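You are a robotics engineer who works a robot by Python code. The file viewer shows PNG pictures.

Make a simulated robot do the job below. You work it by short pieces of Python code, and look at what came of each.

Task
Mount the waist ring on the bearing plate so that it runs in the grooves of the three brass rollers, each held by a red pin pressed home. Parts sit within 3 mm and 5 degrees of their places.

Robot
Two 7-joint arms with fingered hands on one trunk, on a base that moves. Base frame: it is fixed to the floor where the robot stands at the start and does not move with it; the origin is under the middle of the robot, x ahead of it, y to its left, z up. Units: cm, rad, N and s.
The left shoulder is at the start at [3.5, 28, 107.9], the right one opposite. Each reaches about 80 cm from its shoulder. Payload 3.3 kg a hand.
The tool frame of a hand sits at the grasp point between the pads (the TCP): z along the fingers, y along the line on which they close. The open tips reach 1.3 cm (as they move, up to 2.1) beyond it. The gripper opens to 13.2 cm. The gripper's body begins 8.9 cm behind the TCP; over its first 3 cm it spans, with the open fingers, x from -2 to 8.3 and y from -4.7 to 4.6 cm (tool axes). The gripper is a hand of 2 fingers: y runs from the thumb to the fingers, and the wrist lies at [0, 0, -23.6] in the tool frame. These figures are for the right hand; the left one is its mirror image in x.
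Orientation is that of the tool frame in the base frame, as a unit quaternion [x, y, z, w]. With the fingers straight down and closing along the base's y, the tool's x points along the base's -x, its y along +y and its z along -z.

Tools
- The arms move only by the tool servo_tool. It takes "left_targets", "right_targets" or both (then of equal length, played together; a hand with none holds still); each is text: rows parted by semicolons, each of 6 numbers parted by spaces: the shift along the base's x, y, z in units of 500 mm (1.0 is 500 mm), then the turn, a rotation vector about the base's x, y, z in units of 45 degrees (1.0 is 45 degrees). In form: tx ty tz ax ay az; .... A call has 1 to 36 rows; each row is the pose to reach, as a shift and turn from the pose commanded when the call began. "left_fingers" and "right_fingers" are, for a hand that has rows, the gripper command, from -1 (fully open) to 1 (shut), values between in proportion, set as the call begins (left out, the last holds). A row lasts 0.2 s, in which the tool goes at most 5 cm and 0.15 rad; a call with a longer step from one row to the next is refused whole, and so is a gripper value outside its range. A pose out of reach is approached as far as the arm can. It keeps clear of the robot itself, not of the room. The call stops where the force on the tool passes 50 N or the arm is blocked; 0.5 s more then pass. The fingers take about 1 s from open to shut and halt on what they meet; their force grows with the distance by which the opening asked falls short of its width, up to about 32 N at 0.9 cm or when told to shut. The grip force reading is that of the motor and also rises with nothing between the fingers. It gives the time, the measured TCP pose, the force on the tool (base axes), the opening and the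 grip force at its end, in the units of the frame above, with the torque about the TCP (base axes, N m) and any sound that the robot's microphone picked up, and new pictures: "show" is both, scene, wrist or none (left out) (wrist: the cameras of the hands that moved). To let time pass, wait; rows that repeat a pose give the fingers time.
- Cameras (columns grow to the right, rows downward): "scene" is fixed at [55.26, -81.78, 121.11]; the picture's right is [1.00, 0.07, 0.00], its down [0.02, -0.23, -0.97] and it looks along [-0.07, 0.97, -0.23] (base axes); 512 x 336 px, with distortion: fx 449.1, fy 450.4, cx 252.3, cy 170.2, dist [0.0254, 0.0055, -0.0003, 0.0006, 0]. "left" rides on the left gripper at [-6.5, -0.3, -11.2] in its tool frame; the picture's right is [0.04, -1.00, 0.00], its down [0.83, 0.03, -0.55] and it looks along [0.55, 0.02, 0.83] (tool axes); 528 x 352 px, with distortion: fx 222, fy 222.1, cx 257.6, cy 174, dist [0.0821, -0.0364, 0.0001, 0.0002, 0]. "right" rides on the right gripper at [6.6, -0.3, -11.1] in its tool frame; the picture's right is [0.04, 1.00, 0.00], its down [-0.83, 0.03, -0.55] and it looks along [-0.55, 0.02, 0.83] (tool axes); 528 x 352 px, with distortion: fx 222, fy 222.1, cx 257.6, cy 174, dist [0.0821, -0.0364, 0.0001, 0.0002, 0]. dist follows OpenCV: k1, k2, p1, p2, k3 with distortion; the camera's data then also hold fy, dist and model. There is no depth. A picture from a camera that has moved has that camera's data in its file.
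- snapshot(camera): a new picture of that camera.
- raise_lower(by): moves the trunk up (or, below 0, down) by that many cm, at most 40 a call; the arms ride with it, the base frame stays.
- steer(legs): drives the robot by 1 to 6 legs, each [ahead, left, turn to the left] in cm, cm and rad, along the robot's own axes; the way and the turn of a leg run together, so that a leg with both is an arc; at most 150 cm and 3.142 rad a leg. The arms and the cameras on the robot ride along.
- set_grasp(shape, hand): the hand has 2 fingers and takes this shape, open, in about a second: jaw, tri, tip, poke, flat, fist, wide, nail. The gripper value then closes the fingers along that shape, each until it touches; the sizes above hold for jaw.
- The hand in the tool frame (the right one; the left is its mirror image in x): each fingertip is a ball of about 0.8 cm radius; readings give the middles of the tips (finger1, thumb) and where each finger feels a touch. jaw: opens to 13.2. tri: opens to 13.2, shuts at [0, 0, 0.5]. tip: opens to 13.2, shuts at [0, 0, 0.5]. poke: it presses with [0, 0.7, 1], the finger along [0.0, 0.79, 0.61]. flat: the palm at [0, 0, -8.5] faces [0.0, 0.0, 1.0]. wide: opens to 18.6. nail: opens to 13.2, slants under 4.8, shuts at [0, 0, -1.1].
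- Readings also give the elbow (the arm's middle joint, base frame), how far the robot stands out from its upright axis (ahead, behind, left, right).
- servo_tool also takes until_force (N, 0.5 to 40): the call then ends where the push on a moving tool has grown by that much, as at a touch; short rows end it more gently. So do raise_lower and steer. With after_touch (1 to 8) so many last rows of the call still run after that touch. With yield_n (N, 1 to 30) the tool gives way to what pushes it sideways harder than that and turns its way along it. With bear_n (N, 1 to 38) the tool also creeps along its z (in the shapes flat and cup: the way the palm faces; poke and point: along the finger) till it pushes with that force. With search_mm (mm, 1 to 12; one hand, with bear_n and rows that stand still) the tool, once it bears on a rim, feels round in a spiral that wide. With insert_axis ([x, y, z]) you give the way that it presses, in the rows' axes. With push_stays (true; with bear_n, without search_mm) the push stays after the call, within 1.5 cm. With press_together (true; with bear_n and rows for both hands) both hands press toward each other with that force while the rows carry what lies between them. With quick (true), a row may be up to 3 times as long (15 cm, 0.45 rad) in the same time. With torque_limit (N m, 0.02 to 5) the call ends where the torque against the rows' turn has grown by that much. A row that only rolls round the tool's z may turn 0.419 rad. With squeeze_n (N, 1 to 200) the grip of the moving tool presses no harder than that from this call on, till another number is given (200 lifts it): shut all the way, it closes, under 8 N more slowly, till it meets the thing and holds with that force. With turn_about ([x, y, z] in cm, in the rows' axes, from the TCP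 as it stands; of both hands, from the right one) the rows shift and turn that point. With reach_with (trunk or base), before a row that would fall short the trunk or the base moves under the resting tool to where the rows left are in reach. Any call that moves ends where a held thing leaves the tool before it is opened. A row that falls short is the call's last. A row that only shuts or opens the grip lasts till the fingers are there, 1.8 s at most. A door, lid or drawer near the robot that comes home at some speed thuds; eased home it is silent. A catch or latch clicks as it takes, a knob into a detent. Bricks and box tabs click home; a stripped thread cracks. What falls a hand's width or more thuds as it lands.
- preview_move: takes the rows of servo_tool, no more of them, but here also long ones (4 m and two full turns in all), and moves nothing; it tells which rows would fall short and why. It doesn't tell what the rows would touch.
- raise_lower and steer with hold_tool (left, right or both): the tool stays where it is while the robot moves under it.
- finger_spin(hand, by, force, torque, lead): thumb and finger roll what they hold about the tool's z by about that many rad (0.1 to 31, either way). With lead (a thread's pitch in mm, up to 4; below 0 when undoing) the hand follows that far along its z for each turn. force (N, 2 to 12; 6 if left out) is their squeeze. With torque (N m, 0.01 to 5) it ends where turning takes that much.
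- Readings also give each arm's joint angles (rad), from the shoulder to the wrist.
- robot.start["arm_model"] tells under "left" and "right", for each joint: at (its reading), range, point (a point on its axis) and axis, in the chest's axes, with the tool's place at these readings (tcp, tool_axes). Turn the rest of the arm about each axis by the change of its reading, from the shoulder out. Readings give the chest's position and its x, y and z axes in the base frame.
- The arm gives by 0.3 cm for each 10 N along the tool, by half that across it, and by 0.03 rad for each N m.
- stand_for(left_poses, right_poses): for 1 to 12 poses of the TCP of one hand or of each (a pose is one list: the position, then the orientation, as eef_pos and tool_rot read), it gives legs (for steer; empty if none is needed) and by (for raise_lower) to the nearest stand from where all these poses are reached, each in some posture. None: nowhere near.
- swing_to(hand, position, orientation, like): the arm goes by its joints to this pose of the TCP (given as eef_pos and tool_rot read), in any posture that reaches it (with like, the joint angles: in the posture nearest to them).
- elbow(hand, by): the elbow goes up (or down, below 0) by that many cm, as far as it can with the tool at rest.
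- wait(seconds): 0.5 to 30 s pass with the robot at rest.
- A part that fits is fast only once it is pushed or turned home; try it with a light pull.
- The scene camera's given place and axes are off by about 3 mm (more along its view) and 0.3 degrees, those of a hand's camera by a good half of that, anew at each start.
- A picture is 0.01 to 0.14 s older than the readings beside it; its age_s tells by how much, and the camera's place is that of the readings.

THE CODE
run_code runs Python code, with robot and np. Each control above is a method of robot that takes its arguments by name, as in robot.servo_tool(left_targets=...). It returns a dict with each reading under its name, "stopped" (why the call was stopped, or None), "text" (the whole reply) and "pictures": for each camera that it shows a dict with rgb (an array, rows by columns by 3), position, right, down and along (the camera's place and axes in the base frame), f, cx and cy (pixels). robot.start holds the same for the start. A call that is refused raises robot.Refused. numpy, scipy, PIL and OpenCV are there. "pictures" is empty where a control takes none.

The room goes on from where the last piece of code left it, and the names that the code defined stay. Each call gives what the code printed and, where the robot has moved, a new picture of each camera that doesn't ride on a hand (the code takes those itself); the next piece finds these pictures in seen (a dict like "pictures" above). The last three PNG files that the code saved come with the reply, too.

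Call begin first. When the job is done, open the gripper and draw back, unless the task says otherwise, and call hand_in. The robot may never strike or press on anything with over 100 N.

Request:
begin()

```text
The code runs in /workdir/runs/start0.
time_s: 0.0
left_eef_pos: [26.49, 31.32, 100.93]
left_tool_rot: [0.0, 1.0, 0.0, -0.001]
left_contact_force: [-0.3, -0.2, -0.3]
left_moment: [-0.02, 0.02, -0.01]
left_width: 13.19
left_grasp_force: 0.0
left_shape: jaw
left_fingertips: [[0.0, 7.45, 0.51], [0.0, -7.52, 0.54]]
left_joint angles: [0.012, 2.499, 0.644, 2.269, -1.079, 0.948, -1.831]
left_elbow: [7.18, 44.29, 132.23]
right_eef_pos: [28.17, 4.1, 114.04]
right_tool_rot: [0.0, 1.0, -0.001, -0.001]
right_contact_force: [-0.2, -0.6, -0.8]
right_moment: [0.0, 0.0, 0.0]
right_width: 13.17
right_grasp_force: 0.0
right_shape: jaw
right_fingertips: [[-0.01, 7.37, 0.59], [-0.02, -7.44, 0.52]]
right_joint angles: [2.601, -0.312, -2.077, 0.831, 1.182, 1.995, -2.515]
right_elbow: [20.21, -16.65, 129.38]
trunk travel left (down, up): [-36.1, 39.9]
robot x, y, heading: [0.21, -0.05, -0.004]
stands out: [37.4, 28.0, 51.7, 34.4]
chest position: [1.71, 0.13, 107.95]
chest axes: [[0.9973, -0.0001, -0.0731], [0.0, 1.0, -0.0018], [0.0731, 0.0018, 0.9973]]
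at 0 s; pictures: scene
```

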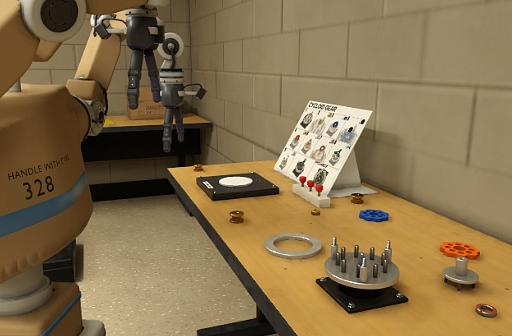

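```python
from PIL import Image
import cv2
print(robot.start.keys())
print(robot.start['arm_model'])
def save(p,name,scale=2):
    im=Image.fromarray(np.asarray(p['rgb']).astype(np.uint8))
    im=im.resize((im.width*scale,im.height*scale),Image.LANCZOS); im.save(name)
for c in ['scene','left','right']:
    r=robot.snapshot(camera=c)
    p=r['pictures'][c]
    print({k:v for k,v in p.items() if k!='rgb'})
    save(p,c+'.png',3 if c=='scene' else 2)
```

```text
dict_keys(['stopped', 'text', 'time_s', 'left_eef_pos', 'left_tool_rot', 'left_contact_force', 'left_moment', 'left_width', 'left_grasp_force', 'left_shape', 'left_fingertips', 'left_joint angles', 'left_elbow', 'right_eef_pos', 'right_tool_rot', 'right_contact_force', 'right_moment', 'right_width', 'right_grasp_force', 'right_shape', 'right_fingertips', 'right_joint angles', 'right_elbow', 'trunk travel left (down, up)', 'robot x, y, heading', 'stands out', 'chest position', 'chest axes', 'pictures', 'arm_model'])
{'left': {'at': [0.01257, 2.49879, 0.64333, 2.26945, -1.07896, 0.94771, -1.8305], 'range': [[-1.15192, 2.96706], [-0.40143, 2.56563], [-2.56563, 2.56563], [0.03491, 2.51327], [-1.46608, 1.46608], [-2.00713, 2.00713], [-3.00197, 3.00197]], 'point': [[1.69, 21.22, 0.12], [1.69, 27.83, 0.13], [1.58, 33.05, 7.13], [3.58, 43.88, 24.52], [17.21, 29.4, 22.34], [23.05, 30.88, 18.64], [23.47, 30.89, 13.16]], 'axis': [[0.0001, -1.0, -0.0018], [0.9999, 0.0001, 0.0154], [0.0124, -0.598, -0.8014], [0.6071, 0.6413, -0.4692], [-0.5016, -0.1486, -0.8522], [-0.2566, 0.9664, -0.0175], [-0.0747, -0.0017, 0.9972]], 'slides': [False, False, False, False, False, False, False], 'tcp': [24.82, 30.92, -4.92], 'tool_axes': [[-0.9972, -0.0004, -0.0747], [-0.0005, 1.0, 0.0017], [0.0747, 0.0017, -0.9972]]}, 'right': {'at': [2.60124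, -0.31276, -2.07624, 0.8306, 1.18159, 1.99456, -2.51554], 'range': [[-1.15192, 2.96706], [-0.40143, 2.56563], [-2.56563, 2.56563], [0.03491, 2.51327], [-1.46608, 1.46608], [-2.00713, 2.00713], [-3.00197, 3.00197]], 'point': [[1.7, -21.61, 0.04], [1.7, -28.22, 0.03], [5.96, -25.54, 7.17], [16.68, -16.94, 22.49], [27.73, -1.61, 29.05], [23.75, 3.61, 31.69], [24.16, 3.62, 26.2]], 'axis': [[0.0001, -1.0, -0.0018], [0.8589, 0.001, -0.5121], [0.4872, 0.3063, 0.8178], [-0.8279, 0.4601, 0.3209], [0.1722, -0.336, 0.926], [-0.808, -0.5858, -0.0622], [0.0746, 0.003, -0.9972]], 'slides': [False, False, False, False, False, False, False], 'tcp': [25.51, 3.68, 8.12], 'tool_axes': [[-0.9972, 0.0001, -0.0746], [-0.0001, 1.0, 0.003], [0.0746, 0.003, -0.9972]]}}
{'position': array([ 55.26, -81.78, 121.11]), 'right': array([0.9972, 0.0744, 0.    ]), 'down': array([ 0.0173, -0.2314, -0.9727]), 'along': array([-0.0723,  0.97  , -0.2321]), 'f': 449.1, 'cx': 252.3, 'cy': 170.2, 'fy': 450.4, 'dist': array([ 0.0254,  0.0055, -0.0003,  0.0006,  0.    ]), 'model': 'radial', 'age_s': 0.059}
{'position': array([ 33.  ,  31.03, 112.07]), 'right': array([-3.990e-02, -9.992e-01,  5.000e-04]), 'down': array([-0.832 ,  0.0336,  0.5538]), 'along': array([-0.5533,  0.0217, -0.8327]), 'f': 222.0, 'cx': 257.6, 'cy': 174.0, 'fy': 222.1, 'dist': array([ 0.0821, -0.0364,  0.0001,  0.0002,  0.    ]), 'model': 'radial', 'age_s': 0.048}
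{'position': array([ 21.65,   3.7 , 125.18]), 'right': array([-4.020e-02,  9.992e-01,  3.000e-04]), 'down': array([0.833 , 0.0334, 0.5523]), 'along': array([ 0.5519,  0.0224, -0.8337]), 'f': 222.0, 'cx': 257.6, 'cy': 174.0, 'fy': 222.1, 'dist': array([ 0.0821, -0.0364,  0.0001,  0.0002,  0.    ]), 'model': 'radial', 'age_s': 0.038}
at 0 s; pictures: scene.png, left.png, right.png
```

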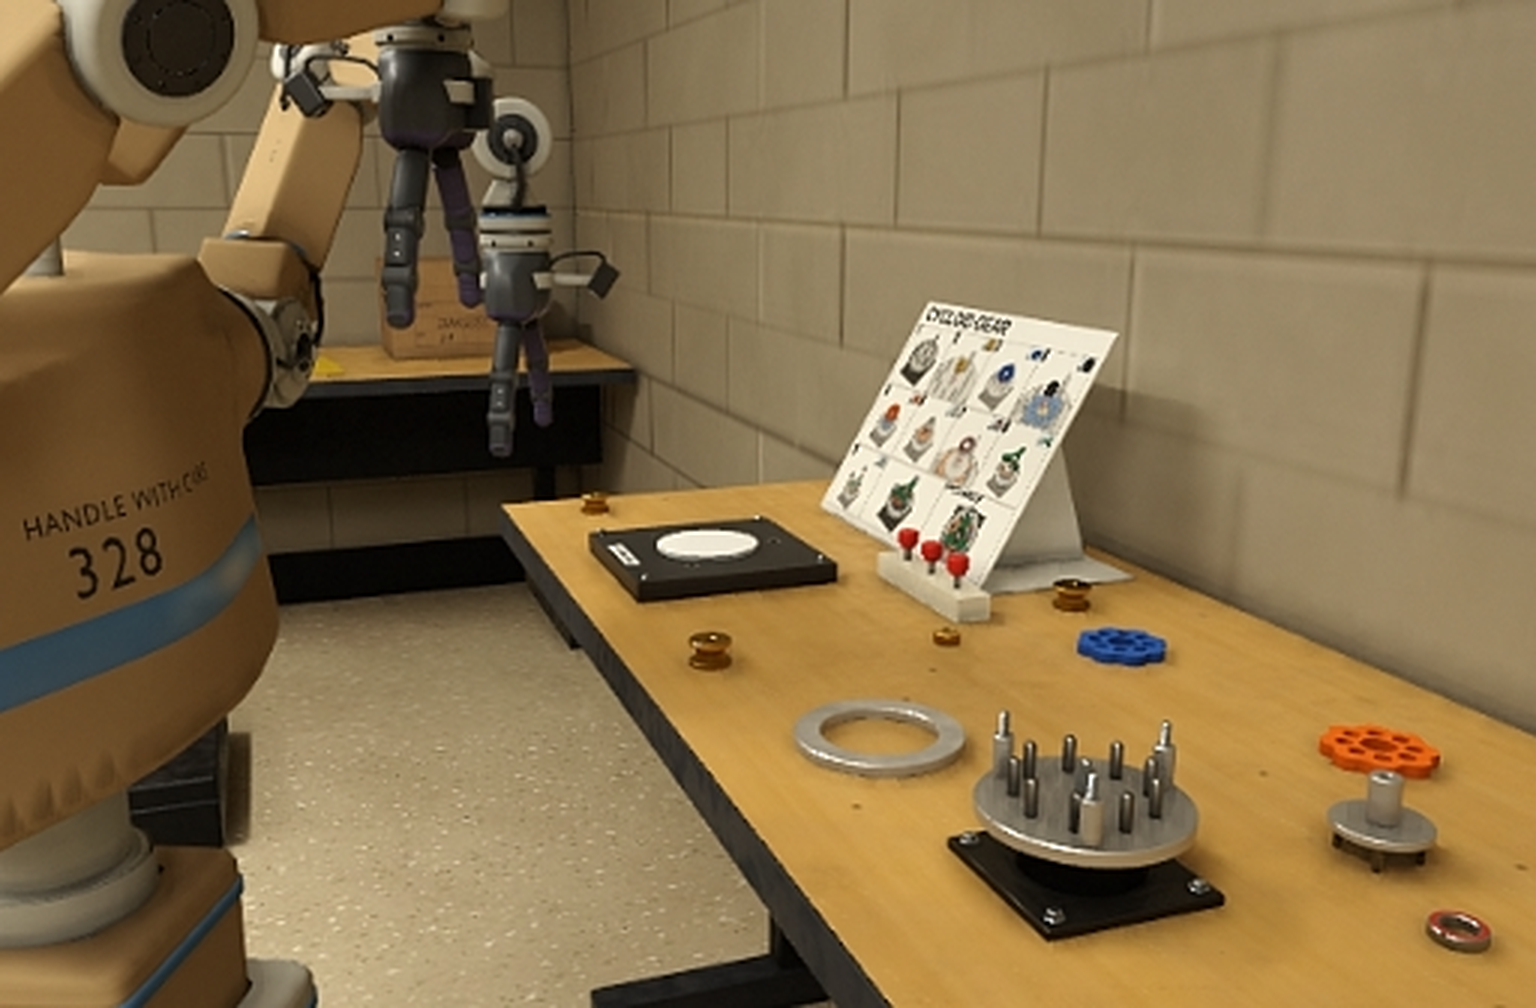

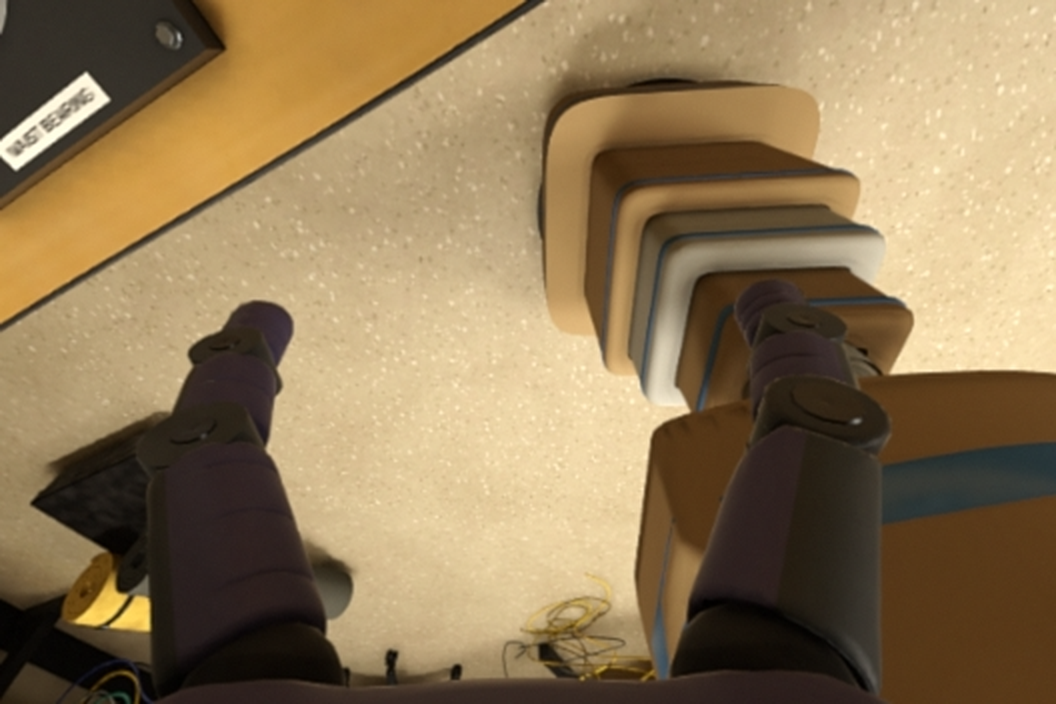

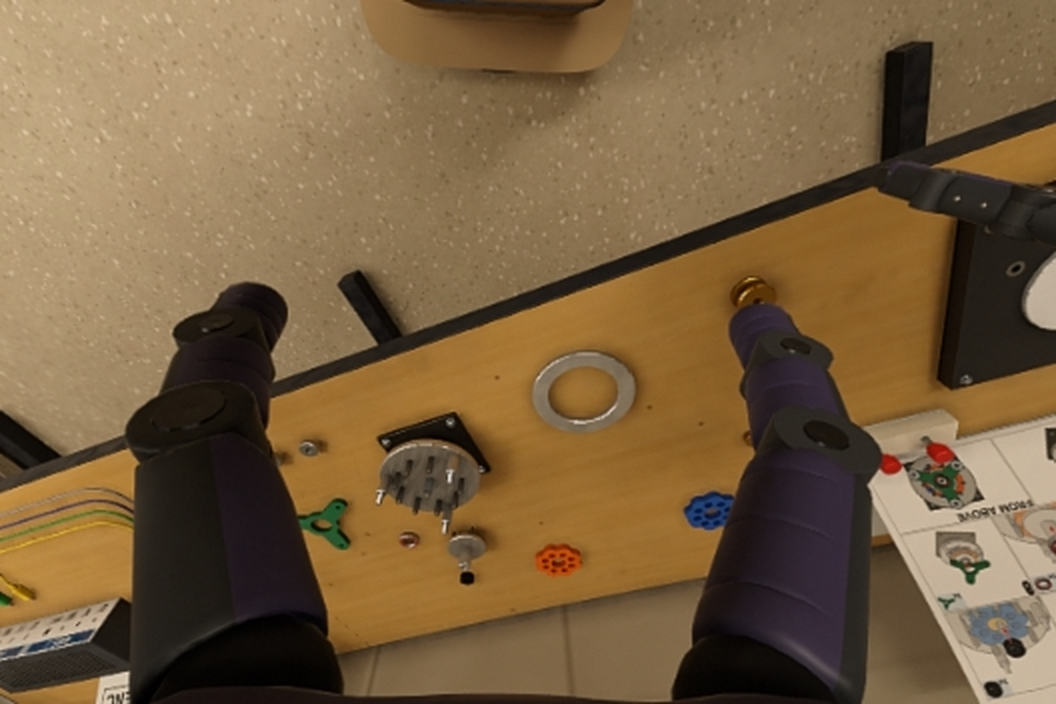

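```python
from scipy.spatial.transform import Rotation as Rot
np.set_printoptions(precision=3,suppress=True,linewidth=150)
def Kof(p): return np.array([[p['f'],0,p['cx']],[0,p['fy'],p['cy']],[0,0,1.]])
def Rof(p):
    R=np.array([p['right'],p['down'],p['along']]).T
    U,S,Vt=np.linalg.svd(R); return U@Vt
def ray(p,u,v):
    n=cv2.undistortPoints(np.array([[[u,v]]],float),Kof(p),np.array(p['dist']))[0,0]
    d=Rof(p)@np.array([n[0],n[1],1]); return np.array(p['position'],float),d/np.linalg.norm(d)
def onz(p,u,v,z):
    o,d=ray(p,u,v); return o+d*(z-o[2])/d[2]
def proj(p,X):
    X=np.atleast_2d(np.array(X,float)); c=(X-np.array(p['position']))@Rof(p)
    return cv2.projectPoints(c,np.zeros(3),np.zeros(3),Kof(p),np.array(p['dist']))[0][:,0]
def tri(obs):
    A=np.zeros((3,3));b=np.zeros(3);rs=[]
    for p,u,v in obs:
        o,d=ray(p,u,v); M=np.eye(3)-np.outer(d,d); A+=M;b+=M@o; rs.append((o,M))
    X=np.linalg.solve(A,b); return X,[round(float(np.linalg.norm(M@(X-o))),3) for o,M in rs]
def snap(c): return robot.snapshot(camera=c)['pictures'][c]
S0=snap('scene');R0=snap('right');L0=snap('left')
def s3(u,v): return (S0,(u+.5)/3-.5,(v+.5)/3-.5)
def r2(u,v): return (R0,(u+.5)/2-.5,(v+.5)/2-.5)
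print('ring',tri([s3(881,732),r2(584,391)]))
print('roller',tri([s3(710,640),r2(752,291)]))
print('orange',tri([s3(1380,747),r2(559,560)]))
print('plate screw',tri([s3(822,558),r2(966,379)]))
print('pin',tri([s3(958,560),r2(890,464)]))
print('pin',tri([s3(932,549),r2(939,453)]))
```

```text
ring (array([57.257, 13.9  , 81.115]), [0.267, 0.267])
roller (array([42.3  , 29.461, 82.568]), [0.568, 0.568])
orange (array([93.72 , 13.995, 81.181]), [0.16, 0.16])
plate screw (array([51.726, 56.282, 83.081]), [0.091, 0.091])
pin (array([65.764, 54.496, 83.441]), [0.327, 0.327])
pin (array([63.411, 59.549, 83.325]), [0.206, 0.206])
at 0 s; pictures: none, as the robot has not moved
```

```python
def ortho(p,z,x0,x1,y0,y1,ppc=8,grid=10):
    # picture: up=+x, left=+y
    xs=np.arange(x1,x0,-1/ppc); ys=np.arange(y1,y0,-1/ppc)
    Xg,Yg=np.meshgrid(xs,ys,indexing='ij')
    P=np.stack([Xg.ravel(),Yg.ravel(),np.full(Xg.size,z)],1)
    c=(P-np.array(p['position']))@Rof(p)
    n=c[:,:2]/np.maximum(c[:,2:],1e-3); r2_=(n**2).sum(1)
    k1,k2,p1,p2,k3=p['dist']
    rad=1+k1*r2_+k2*r2_**2
    xd=n[:,0]*rad+2*p1*n[:,0]*n[:,1]+p2*(r2_+2*n[:,0]**2)
    yd=n[:,1]*rad+p1*(r2_+2*n[:,1]**2)+2*p2*n[:,0]*n[:,1]
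    u=xd*p['f']+p['cx']; v=yd*p['fy']+p['cy']
    bad=(c[:,2]<=0)|(r2_>2.4); u[bad]=-10
    im=cv2.remap(np.asarray(p['rgb']).astype(np.uint8),u.reshape(Xg.shape).astype(np.float32),v.reshape(Xg.shape).astype(np.float32),cv2.INTER_CUBIC)
    im=np.ascontiguousarray(im)
    if grid:
        ov=im.copy()
        for x in np.arange(np.ceil(x0/grid)*grid,x1,grid):
            r=int(round((x1-x)*ppc)); cv2.line(ov,(0,r),(im.shape[1],r),(0,255,255),1); cv2.putText(im,'%g'%x,(2,r-2),0,0.45,(0,255,255),1);cv2.putText(ov,'%g'%x,(2,r-2),0,0.45,(0,255,255),1)
        for y in np.arange(np.ceil(y0/grid)*grid,y1,grid):
            r=int(round((y1-y)*ppc)); cv2.line(ov,(r,0),(r,im.shape[0]),(0,255,255),1); cv2.putText(im,'%g'%y,(r+2,12),0,0.45,(0,255,255),1);cv2.putText(ov,'%g'%y,(r+2,12),0,0.45,(0,255,255),1)
        im=cv2.addWeighted(im,0.7,ov,0.3,0)
    return im
Image.fromarray(ortho(S0,80.3,0,120,-30,120,7)).save('a.png')
Image.fromarray(ortho(R0,80.3,0,120,-30,120,7)).save('b.png')
Image.fromarray(ortho(L0,80.3,0,120,-30,120,7)).save('c.png')
```

```text
at 0 s; pictures: a.png, b.png, c.png
```

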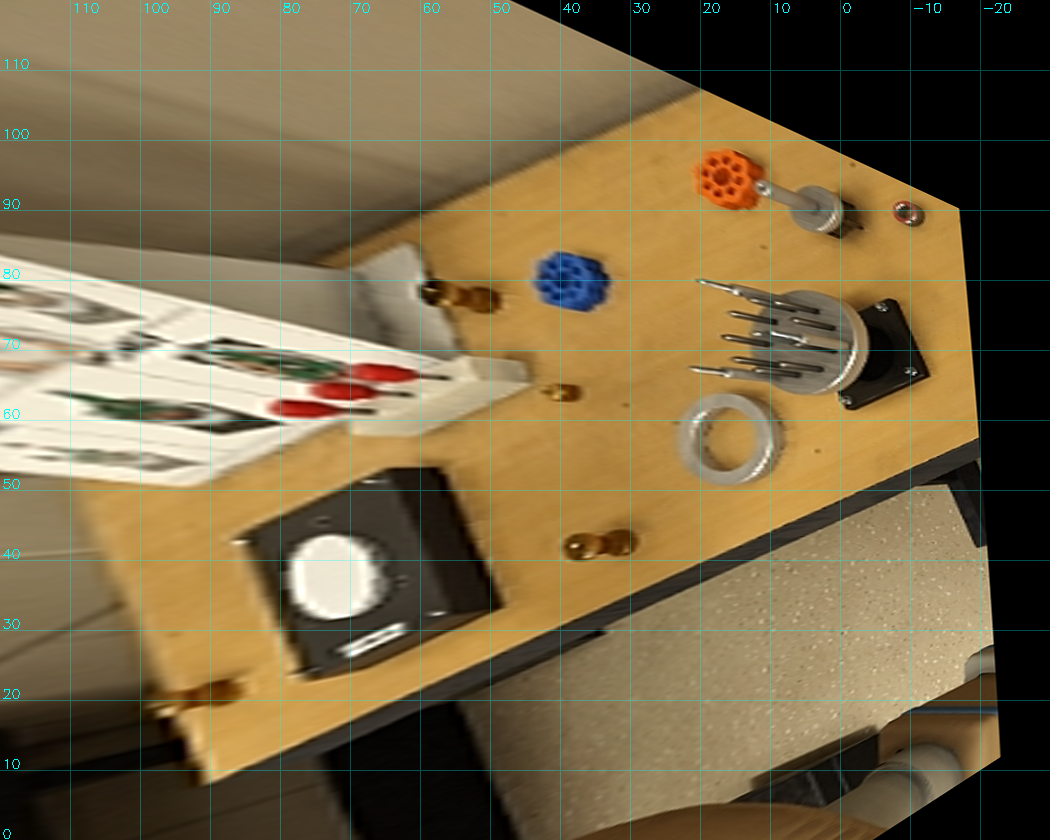

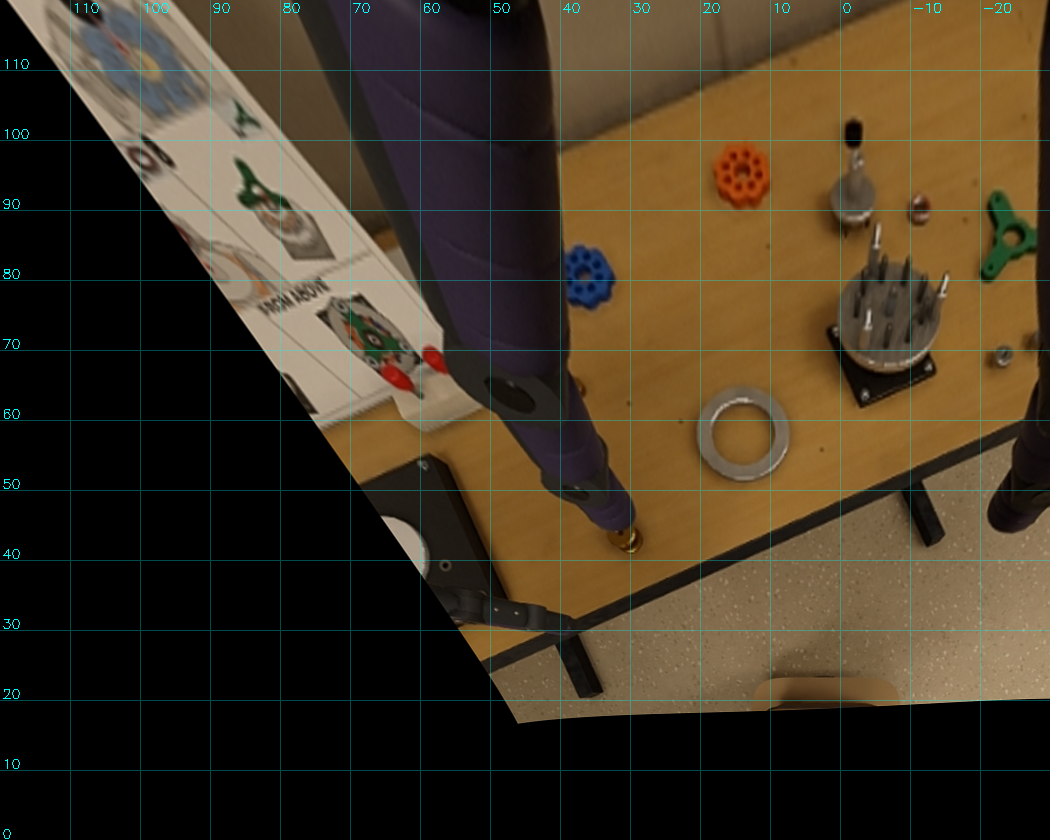

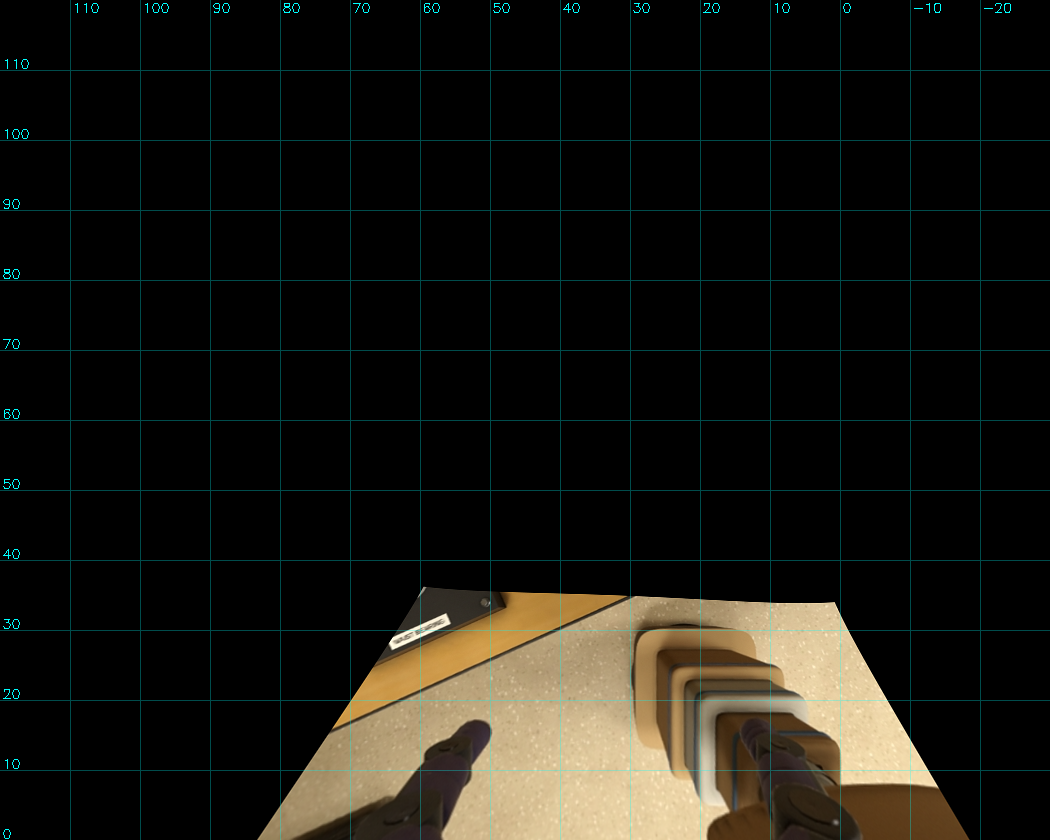

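```python
a=ortho(L0,0,-200,120,-120,200,3,grid=20)
b=ortho(R0,0,-200,120,-120,200,3,grid=20)
c=ortho(S0,0,-100,220,-20,300,3,grid=20)
Image.fromarray(a).save('a.png');Image.fromarray(b).save('b.png');Image.fromarray(c).save('c.png')
e1=onz(R0,0,247,80.3);e2=onz(R0,527,62,80.3);print(e1,e2,np.degrees(np.arctan2(*(e2-e1)[1::-1])))
```

```text
[ 80.016 -69.549  80.3  ] [25.735 51.507 80.3  ] 114.15114484407627
at 0 s; pictures: a.png, b.png, c.png
```

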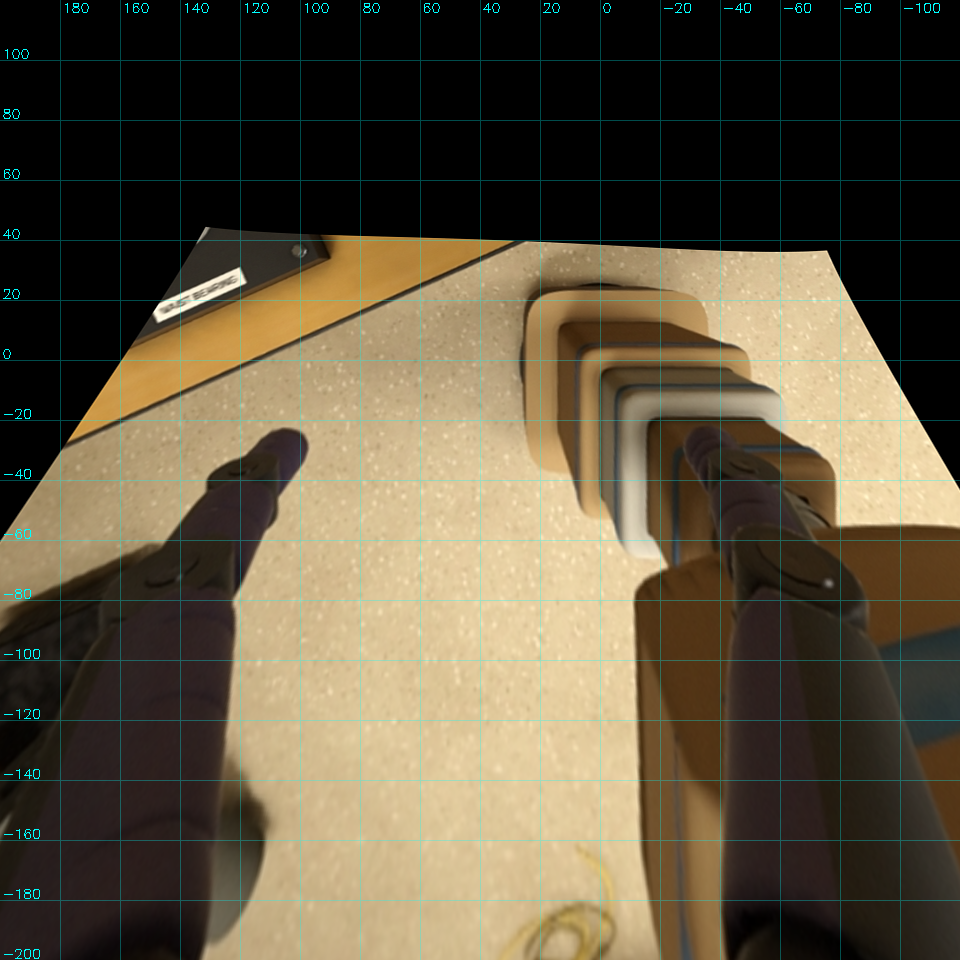

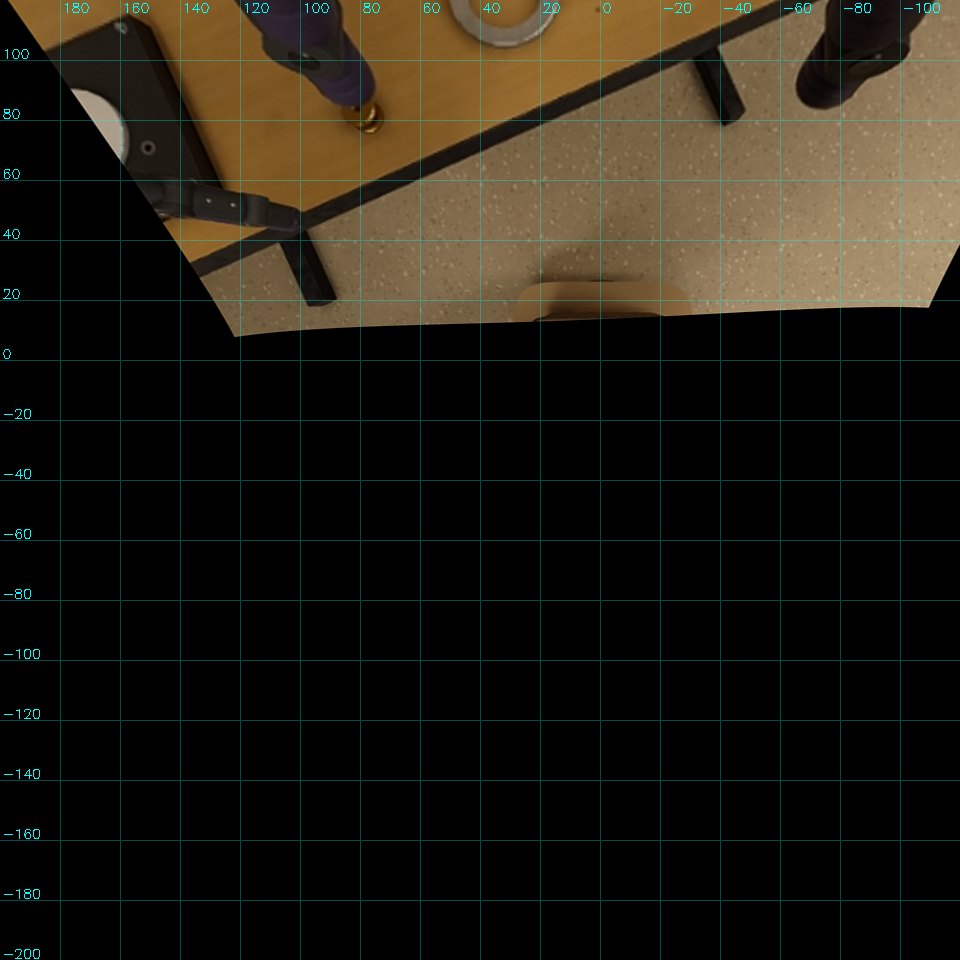

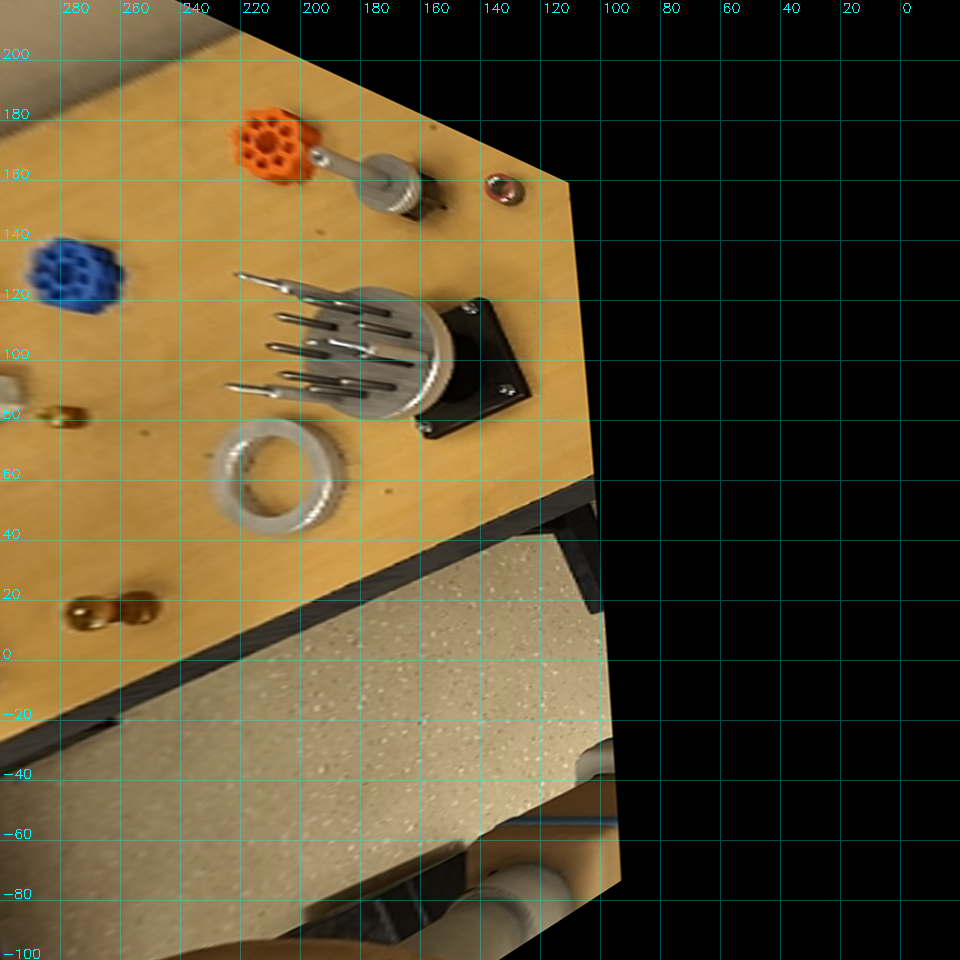

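```python
ST={}
def upd(r):
    global ST
    ST={k:v for k,v in r.items() if k!='pictures'}; return r
def brief(r,h=None):
    for s in ([h] if h else ['left','right']):
        print(s,'pos',r[s+'_eef_pos'],'rot',r[s+'_tool_rot'],'F',r[s+'_contact_force'],'M',r[s+'_moment'],'w',r[s+'_width'],'g',r[s+'_grasp_force'])
    print('t',r['time_s'],'stopped',r['stopped'])
r=upd(robot.steer(legs=[[0,0,0.425],[8,30,0]]))
print(r['text'])
```

```text
time_s: 3.7
left_eef_pos: [5.69, 69.83, 100.88]
left_tool_rot: [-0.218, 0.976, -0.002, 0.0]
left_contact_force: [0.6, 0.2, 0.5]
left_moment: [-0.01, -0.03, -0.01]
left_width: 13.19
left_grasp_force: 0.0
left_shape: jaw
left_fingertips: [[0.0, 7.45, 0.51], [0.0, -7.52, 0.54]]
left_joint angles: [0.012, 2.498, 0.641, 2.267, -1.08, 0.948, -1.834]
left_elbow: [-17.22, 73.04, 131.82]
right_eef_pos: [18.79, 45.78, 114.0]
right_tool_rot: [-0.217, 0.976, -0.001, -0.001]
right_contact_force: [-0.1, 0.3, 0.0]
right_moment: [-0.04, -0.04, -0.01]
right_width: 13.17
right_grasp_force: 0.0
right_shape: jaw
right_fingertips: [[-0.01, 7.37, 0.59], [-0.02, -7.44, 0.52]]
right_joint angles: [2.599, -0.314, -2.073, 0.827, 1.176, 1.997, -2.519]
right_elbow: [20.11, 23.85, 128.94]
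trunk travel left (down, up): [-36.1, 39.9]
robot x, y, heading: [-5.14, 30.17, 0.435]
stands out: [37.4, 29.4, 51.8, 34.3]
chest position: [-3.52, 31.1, 107.98]
chest axes: [[0.9038, 0.4217, -0.0732], [-0.423, 0.9061, -0.0024], [0.0653, 0.0331, 0.9973]]
at 4 s; pictures: scene
```

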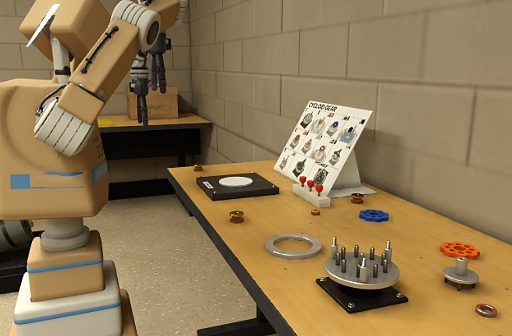

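```python
R1=snap('right');L1=snap('left')
save(R1,'a.png');save(L1,'b.png')
TH=np.radians(24.15); N=np.array([np.cos(TH),np.sin(TH),0]); T=np.array([-np.sin(TH),np.cos(TH),0]); Z=np.array([0,0,1.])
def nt(X): X=np.array(X,float); return np.array([X@N,X@T,X[2]])
def W(n,t,z): return n*N+t*T+z*Z
def down(yaw):  # yaw 0: tool y along +y, x along -x
    return Rot.from_euler('z',yaw)*Rot.from_quat([0,1,0,0])
def cur(h):
    return np.array(ST[h+'_eef_pos'],float),Rot.from_quat(ST[h+'_tool_rot'])
def rows_to(p0,R0_,p1,R1_,step=3.0,astep=0.12,hold=0):
    dp=np.array(p1,float)-p0; rv=(R1_*R0_.inv()).as_rotvec()
    n=int(max(1,np.ceil(np.linalg.norm(dp)/step),np.ceil(np.linalg.norm(rv)/astep)))
    rows=[np.r_[dp*(i/n)/50,rv*(i/n)/(np.pi/4)] for i in range(1,n+1)]
    rows+= [rows[-1]]*hold
    return rows
def fmt(rows): return '; '.join(' '.join('%.5f'%v for v in r) for r in rows)
def preview(h,p,R):
    p0,R0_=cur(h); r=robot.preview_move(**{h+'_targets':fmt(rows_to(p0,R0_,p,R,4.9,0.149)[:36])}); print(r['text'])
print(nt(ST['left_eef_pos']),nt(ST['right_eef_pos']))
```

```text
[ 33.761  61.39  100.88 ] [ 35.875  34.086 114.   ]
at 4 s; pictures: a.png, b.png
```

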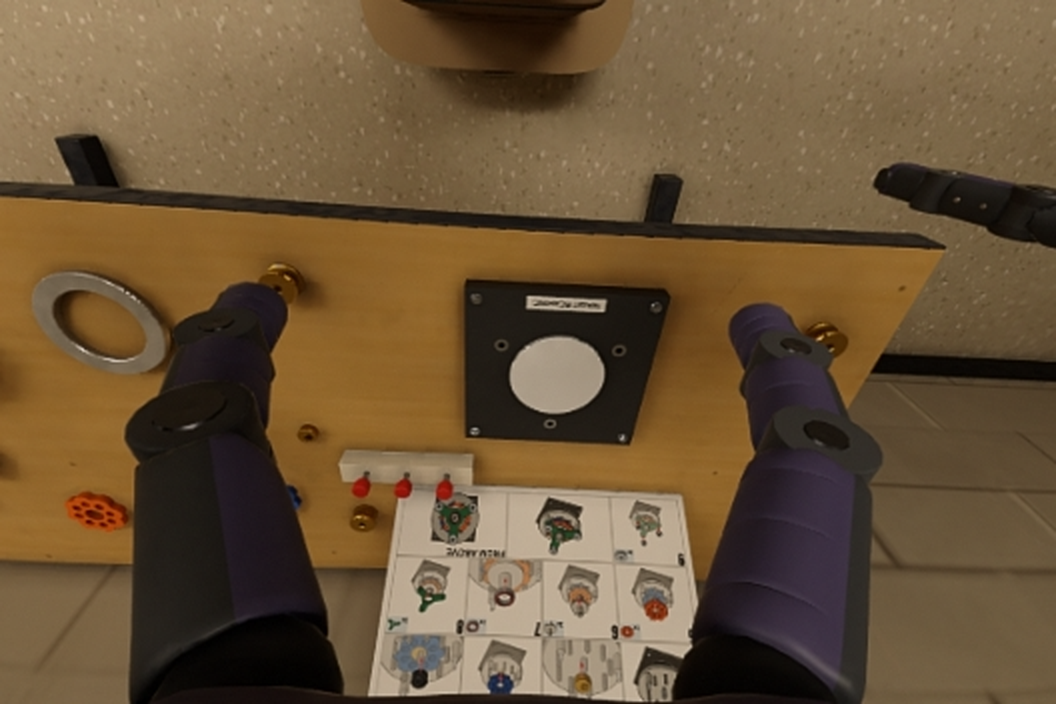

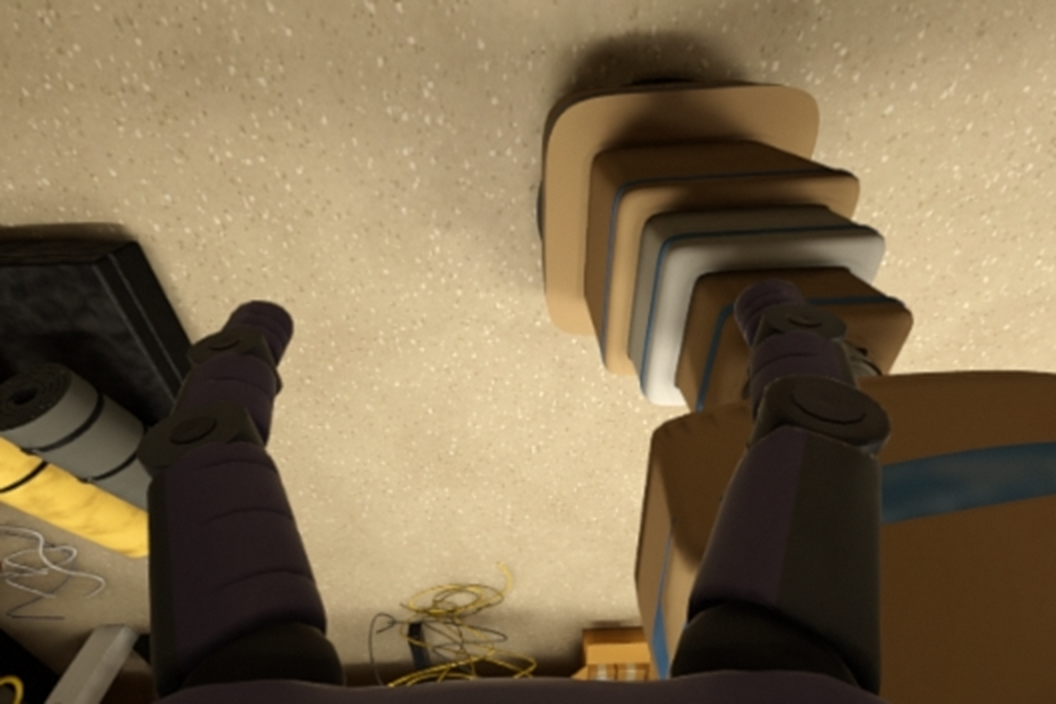

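```python
def r1(u,v): return (R1,(u+.5)/2-.5,(v+.5)/2-.5)
for nm,o in dict(pad=[r1(557,374),s3(707,543)],screw=[r1(474,431),s3(822,558),r2(966,379)],screw2=[r1(476,299),s3(645,577),(L0,84,17)],hole=[r1(501,345),r2(1016,268)],ring=[r1(101,322),r2(584,391),s3(881,732)],rolC=[r1(826,334),s3(595,497)],rolB=[r1(362,522),s3(1071,585)],pin=[r1(444,492),r2(941,454),s3(907,533)]).items():
    X,e=tri(o); print(nm,nt(X),e)
preview('right',W(52,36,100),down(TH))
preview('right',W(52,10,100),down(TH))
preview('left',W(65,50,100),down(TH))
```

```text
pad [60.633 40.459 83.005] [0.164, 0.164]
screw [70.445 30.595 82.844] [0.156, 0.176, 0.197]
screw2 [51.098 30.866 82.828] [0.093, 0.07, 0.059]
hole [57.263 33.693 82.235] [0.019, 0.019]
ring [ 57.881 -10.683  80.996] [0.244, 0.158, 0.387]
rolC [54.338 69.411 82.341] [0.589, 0.589]
rolB [90.36  13.934 82.56 ] [0.153, 0.153]
pin [78.676 26.868 85.804] [0.183, 0.293, 0.171]
right hand would fall short: row 2, 3, 4, 5 (row 2: the arm would meet the robot's body; short by 4.1 cm and 0.0 rad; no clear posture reaches the last pose from here; it does with the base 7.1 cm ahead and 7.1 to the left; it does with the tool turned by [0.471, 0.209, 0.0] rad about the base axes; with reach_with the robot looks for a place from which the rows are in reach)
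right fingertips at the last pose, as now bent (base frame): [[29.6, 60.8, 99.6], [35.6, 47.3, 99.6]]
right hand would fall short: row 2, 3, 4, 5, 6, 7 (row 2: joint 3, 5 at its end (1 is at the shoulder); short by 1.3 cm and 0.0 rad; another posture of the arm reaches the last pose; with reach_with the robot looks for a place from which the rows are in reach)
right fingertips at the last pose, as now bent (base frame): [[40.2, 37.0, 99.6], [46.3, 23.5, 99.6]]
left hand would fall short: row 3, 4, 5, 6, 7 (row 3: joint 2, 5 at its end (1 is at the shoulder); short by 5.0 cm and 0.017 rad; the last pose is in reach with the trunk moved by 5.0 cm; with reach_with the robot looks for a place from which the rows are in reach)
left fingertips at the last pose, as now bent (base frame): [[35.8, 78.8, 99.7], [41.9, 65.2, 99.7]]
at 4 s; pictures: scene
```

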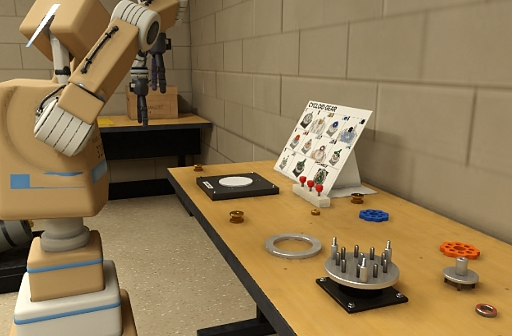

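```python
from scipy.optimize import least_squares
AM=robot.start['arm_model']
def fk(h,q,full=False):
    m=AM[h]; R=np.eye(3); t=np.zeros(3); pts=[]
    for i in range(7):
        a=np.array(m['axis'][i]); a=a/np.linalg.norm(a); c=np.array(m['point'][i])
        pts.append(R@c+t)
        Ri=Rot.from_rotvec(a*(q[i]-m['at'][i])).as_matrix()
        t=t+R@(c-Ri@c); R=R@Ri
    p=R@np.array(m['tcp'])+t; Rt=R@np.array(m['tool_axes']).T
    return (p,Rt,pts) if full else (p,Rt)
def chest(): return np.array(ST['chest position']),np.array(ST['chest axes']).T
for h in ['left','right']:
    p,Rt,pts=fk(h,ST[h+'_joint angles'],True); cp,cR=chest()
    print(cp+cR@p,ST[h+'_eef_pos'],cp+cR@pts[3],ST[h+'_elbow']); print(cR@Rt, Rot.from_quat(ST[h+'_tool_rot']).as_matrix())
    p,Rt,pts=fk(h,np.zeros(7),True); print(p,Rt,np.array(pts))
def ik(h,p,R,cp=None,cR=None,n=30,seed=0,q0=None):
    if cp is None: cp,cR=chest()
    pl=cR.T@(np.array(p)-cp); Rl=cR.T@R.as_matrix()
    rg=np.array(AM[h]['range']); mid=rg.mean(1); half=(rg[:,1]-rg[:,0])/2
    rng=np.random.default_rng(seed); out=[]
    def f(q):
        a,b=fk(h,q); return np.r_[(a-pl),20*Rot.from_matrix(b@Rl.T).as_rotvec(),0.3*((q-mid)/half)**3]
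    for k in range(n):
        s=mid+half*rng.uniform(-.7,.7,7) if (q0 is None or k>0) else np.clip(q0,rg[:,0]+1e-3,rg[:,1]-1e-3)
        o=least_squares(f,s,bounds=(rg[:,0],rg[:,1]),max_nfev=60)
        e=np.linalg.norm(o.fun[:6])
        if e<0.3 and not any(np.abs(o.x-x[1]).max()<0.2 for x in out):
            out.append((float(np.min(np.minimum(o.x-rg[:,0],rg[:,1]-o.x))),o.x,cp+cR@fk(h,o.x,True)[2][3]))
    return sorted(out,key=lambda x:-x[0])
def q(R): return [float(x) for x in R.as_quat()]
def pose(p,R): return [float(x) for x in p]+q(R)
import time; t0=time.time()
for h,p in [('right',W(60,40,84)),('left',W(60,40,84))]:
    print(robot.stand_for(**{h+'_poses':[pose(p,down(TH))]}))
print(time.time()-t0)
```

```text
[  5.526  69.47  101.183] [5.69, 69.83, 100.88] [-17.239  73.209 132.048] [-17.22, 73.04, 131.82]
[[-0.906 -0.424  0.002]
 [-0.424  0.906 -0.002]
 [-0.001 -0.002 -1.   ]] [[-0.905 -0.425  0.001]
 [-0.425  0.905 -0.004]
 [ 0.001 -0.004 -1.   ]]
[  1.923  27.969 -79.491] [[-0.     1.     0.003]
 [ 1.     0.     0.002]
 [ 0.002  0.003 -1.   ]] [[  1.69   21.22    0.12 ]
 [  1.69   27.83    0.13 ]
 [  1.713  27.848  -8.603]
 [  4.605  27.884 -28.982]
 [  1.837  27.907 -48.795]
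 [  1.862  27.922 -55.865]
 [  1.869  27.934 -61.361]]
[ 18.48   45.504 114.219] [18.79, 45.78, 114.0] [ 20.203  23.577 129.184] [20.11, 23.85, 128.94]
[[-0.906 -0.423 -0.001]
 [-0.423  0.906  0.001]
 [ 0.001  0.001 -1.   ]] [[-0.906 -0.424 -0.002]
 [-0.424  0.906 -0.002]
 [ 0.002 -0.002 -1.   ]]
[  1.915 -28.072 -79.608] [[-0.     1.     0.003]
 [ 1.     0.     0.002]
 [ 0.002  0.003 -1.   ]] [[  1.7   -21.61    0.04 ]
 [  1.702 -28.22    0.027]
 [  1.721 -28.199  -8.709]
 [  4.605 -28.159 -29.087]
 [  1.83  -28.133 -48.897]
 [  1.843 -28.114 -55.972]
 [  1.863 -28.108 -61.477]]
{'stopped': None, 'text': 'legs: [[7.5, 7.5, 0.0], [0.0, 0.0, 0.262]]\nby: 0.0', 'legs': [[7.5, 7.5, 0.0], [0.0, 0.0, 0.262]], 'by': 0.0, 'pictures': {}}
{'stopped': None, 'text': 'legs: [[0.0, 0.0, -0.262]]\nby: 0.0', 'legs': [[0.0, 0.0, -0.262]], 'by': 0.0, 'pictures': {}}
0.48978376388549805
at 4 s; pictures: scene
```

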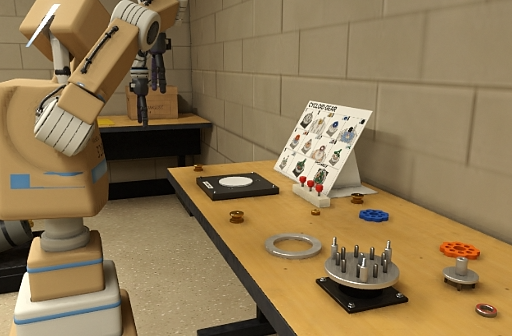

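```python
def stand(n,t,zc,dyaw=0):
    cR=Rot.from_euler('z',TH+dyaw).as_matrix()@np.array([[0.9973,0,0.0731],[0,1,0],[-0.0731,0,0.9973]])
    return W(n,t,zc)+cR[:,0]*1.5*np.array([1,1,0]),cR
t0=time.time()
for zc in [108,120,132]:
  for tt in [40,60]:
    cp,cR=stand(20,tt,zc)
    for yaw in [0,-90,180]:
        o=ik('right',W(60,40,86),down(TH+np.radians(yaw)),cp,cR,n=4)
        print(zc,tt,yaw,[(round(a,2),b.round(2).tolist(),nt(c).round(0).tolist()) for a,b,c in o[:2]])
print(time.time()-t0)
```

```text
108 40 0 [(0.11, [2.17, -0.29, -2.08, 1.24, -1.09, 0.69, 1.57], [47.0, 22.0, 120.0])]
108 40 -90 [(0.06, [2.28, -0.33, -2.27, 1.33, -0.77, 0.79, -2.95], [46.0, 23.0, 123.0]), (0.0, [2.07, -0.28, -1.93, 1.15, -1.3, 0.57, 3.0], [48.0, 22.0, 118.0])]
108 40 180 []
108 60 0 [(0.34, [2.23, 0.35, -2.13, 1.79, -1.13, 0.46, 1.39], [47.0, 24.0, 122.0])]
108 60 -90 [(0.06, [2.19, 0.37, -2.06, 1.78, -1.2, 0.44, 2.94], [48.0, 24.0, 121.0])]
108 60 180 []
120 40 0 [(0.1, [1.8, -0.3, -2.06, 1.12, -1.14, 0.36, 1.47], [50.0, 23.0, 123.0])]
120 40 -90 [(0.07, [1.72, -0.29, -1.91, 1.05, -1.29, 0.24, 2.93], [50.0, 23.0, 121.0]), (0.0, [1.95, -0.37, -2.33, 1.24, -0.8, 0.54, -3.0], [49.0, 24.0, 126.0])]
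120 40 180 [(0.09, [1.81, -0.31, -2.07, 1.13, -1.13, 0.37, -1.66], [50.0, 23.0, 123.0])]
120 60 0 [(0.36, [1.87, 0.36, -2.09, 1.72, -1.11, 0.15, 1.34], [51.0, 24.0, 125.0])]
120 60 -90 [(0.12, [1.82, 0.38, -2.01, 1.71, -1.19, 0.12, 2.88], [51.0, 23.0, 124.0])]
120 60 180 []
132 40 0 [(0.05, [0.78, -0.35, -0.43, 0.77, -0.99, -1.53, -0.03], [43.0, 23.0, 113.0]), (0.0, [1.38, -0.4, -2.02, 0.63, -1.17, 0.12, 1.12], [48.0, 26.0, 124.0])]
132 40 -90 [(0.05, [0.75, -0.35, -0.41, 0.81, -0.93, -1.56, 1.46], [42.0, 23.0, 113.0])]
132 40 180 [(0.03, [0.59, -0.37, -0.61, 1.03, 0.23, -1.66, 2.04], [38.0, 24.0, 110.0]), (0.0, [1.39, -0.4, -2.06, 0.66, -1.15, 0.15, -1.99], [48.0, 25.0, 124.0])]
132 60 0 [(0.37, [1.47, 0.33, -1.98, 1.43, -1.1, -0.1, 1.11], [51.0, 25.0, 126.0]), (0.15, [0.38, -0.01, -0.35, 1.55, 0.33, -1.86, -1.55], [35.0, 33.0, 105.0])]
132 60 -90 [(0.29, [1.4, 0.35, -1.85, 1.4, -1.18, -0.16, 2.62], [51.0, 24.0, 125.0])]
132 60 180 [(0.14, [0.4, 0.01, -0.42, 1.54, 0.49, -1.87, 1.49], [35.0, 33.0, 105.0])]
11.042251348495483
at 4 s; pictures: none, as the robot has not moved
```

```python
r=upd(robot.raise_lower(by=15)); print(r['text'])
S1=snap('scene'); save(S1,'a.png',3)
def ont(p,u,v,t):
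    o,d=ray(p,u,v); return o+d*(t-o@T)/(d@T)
for tt in (15,29.6):
    print(nt(ont(S1,107,190,tt)),nt(ont(S1,135,320,tt)))
```

```text
time_s: 6.1
left_eef_pos: [5.58, 69.77, 115.91]
left_tool_rot: [-0.218, 0.976, -0.002, 0.0]
left_contact_force: [0.4, 1.0, 0.4]
left_moment: [0.01, -0.01, -0.03]
left_width: 13.19
left_grasp_force: 0.1
left_shape: jaw
left_fingertips: [[0.0, 7.45, 0.51], [0.0, -7.52, 0.54]]
left_joint angles: [-0.035, 2.56, 0.56, 2.231, -0.997, 0.946, -1.848]
left_elbow: [-17.8, 71.55, 147.78]
right_eef_pos: [18.84, 45.89, 128.87]
right_tool_rot: [-0.216, 0.976, -0.001, -0.001]
right_contact_force: [-1.2, 0.7, 0.0]
right_moment: [0.0, 0.02, 0.0]
right_width: 13.17
right_grasp_force: 0.1
right_shape: jaw
right_fingertips: [[-0.01, 7.37, 0.59], [-0.02, -7.44, 0.52]]
right_joint angles: [2.594, -0.316, -2.196, 0.831, 1.075, 1.897, -2.707]
right_elbow: [18.55, 22.56, 144.79]
trunk travel left (down, up): [-51.1, 24.9]
robot x, y, heading: [-5.13, 30.14, 0.435]
stands out: [36.0, 29.4, 50.3, 34.4]
chest position: [-4.44, 30.63, 122.82]
chest axes: [[0.906, 0.4228, -0.0201], [-0.4229, 0.9062, -0.0018], [0.0175, 0.0102, 0.9998]]
[19.596 15.    90.726] [24.2   15.    54.283]
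[19.938 29.6   86.773] [25.142 29.6   45.59 ]
at 6 s; pictures: scene, a.png
```

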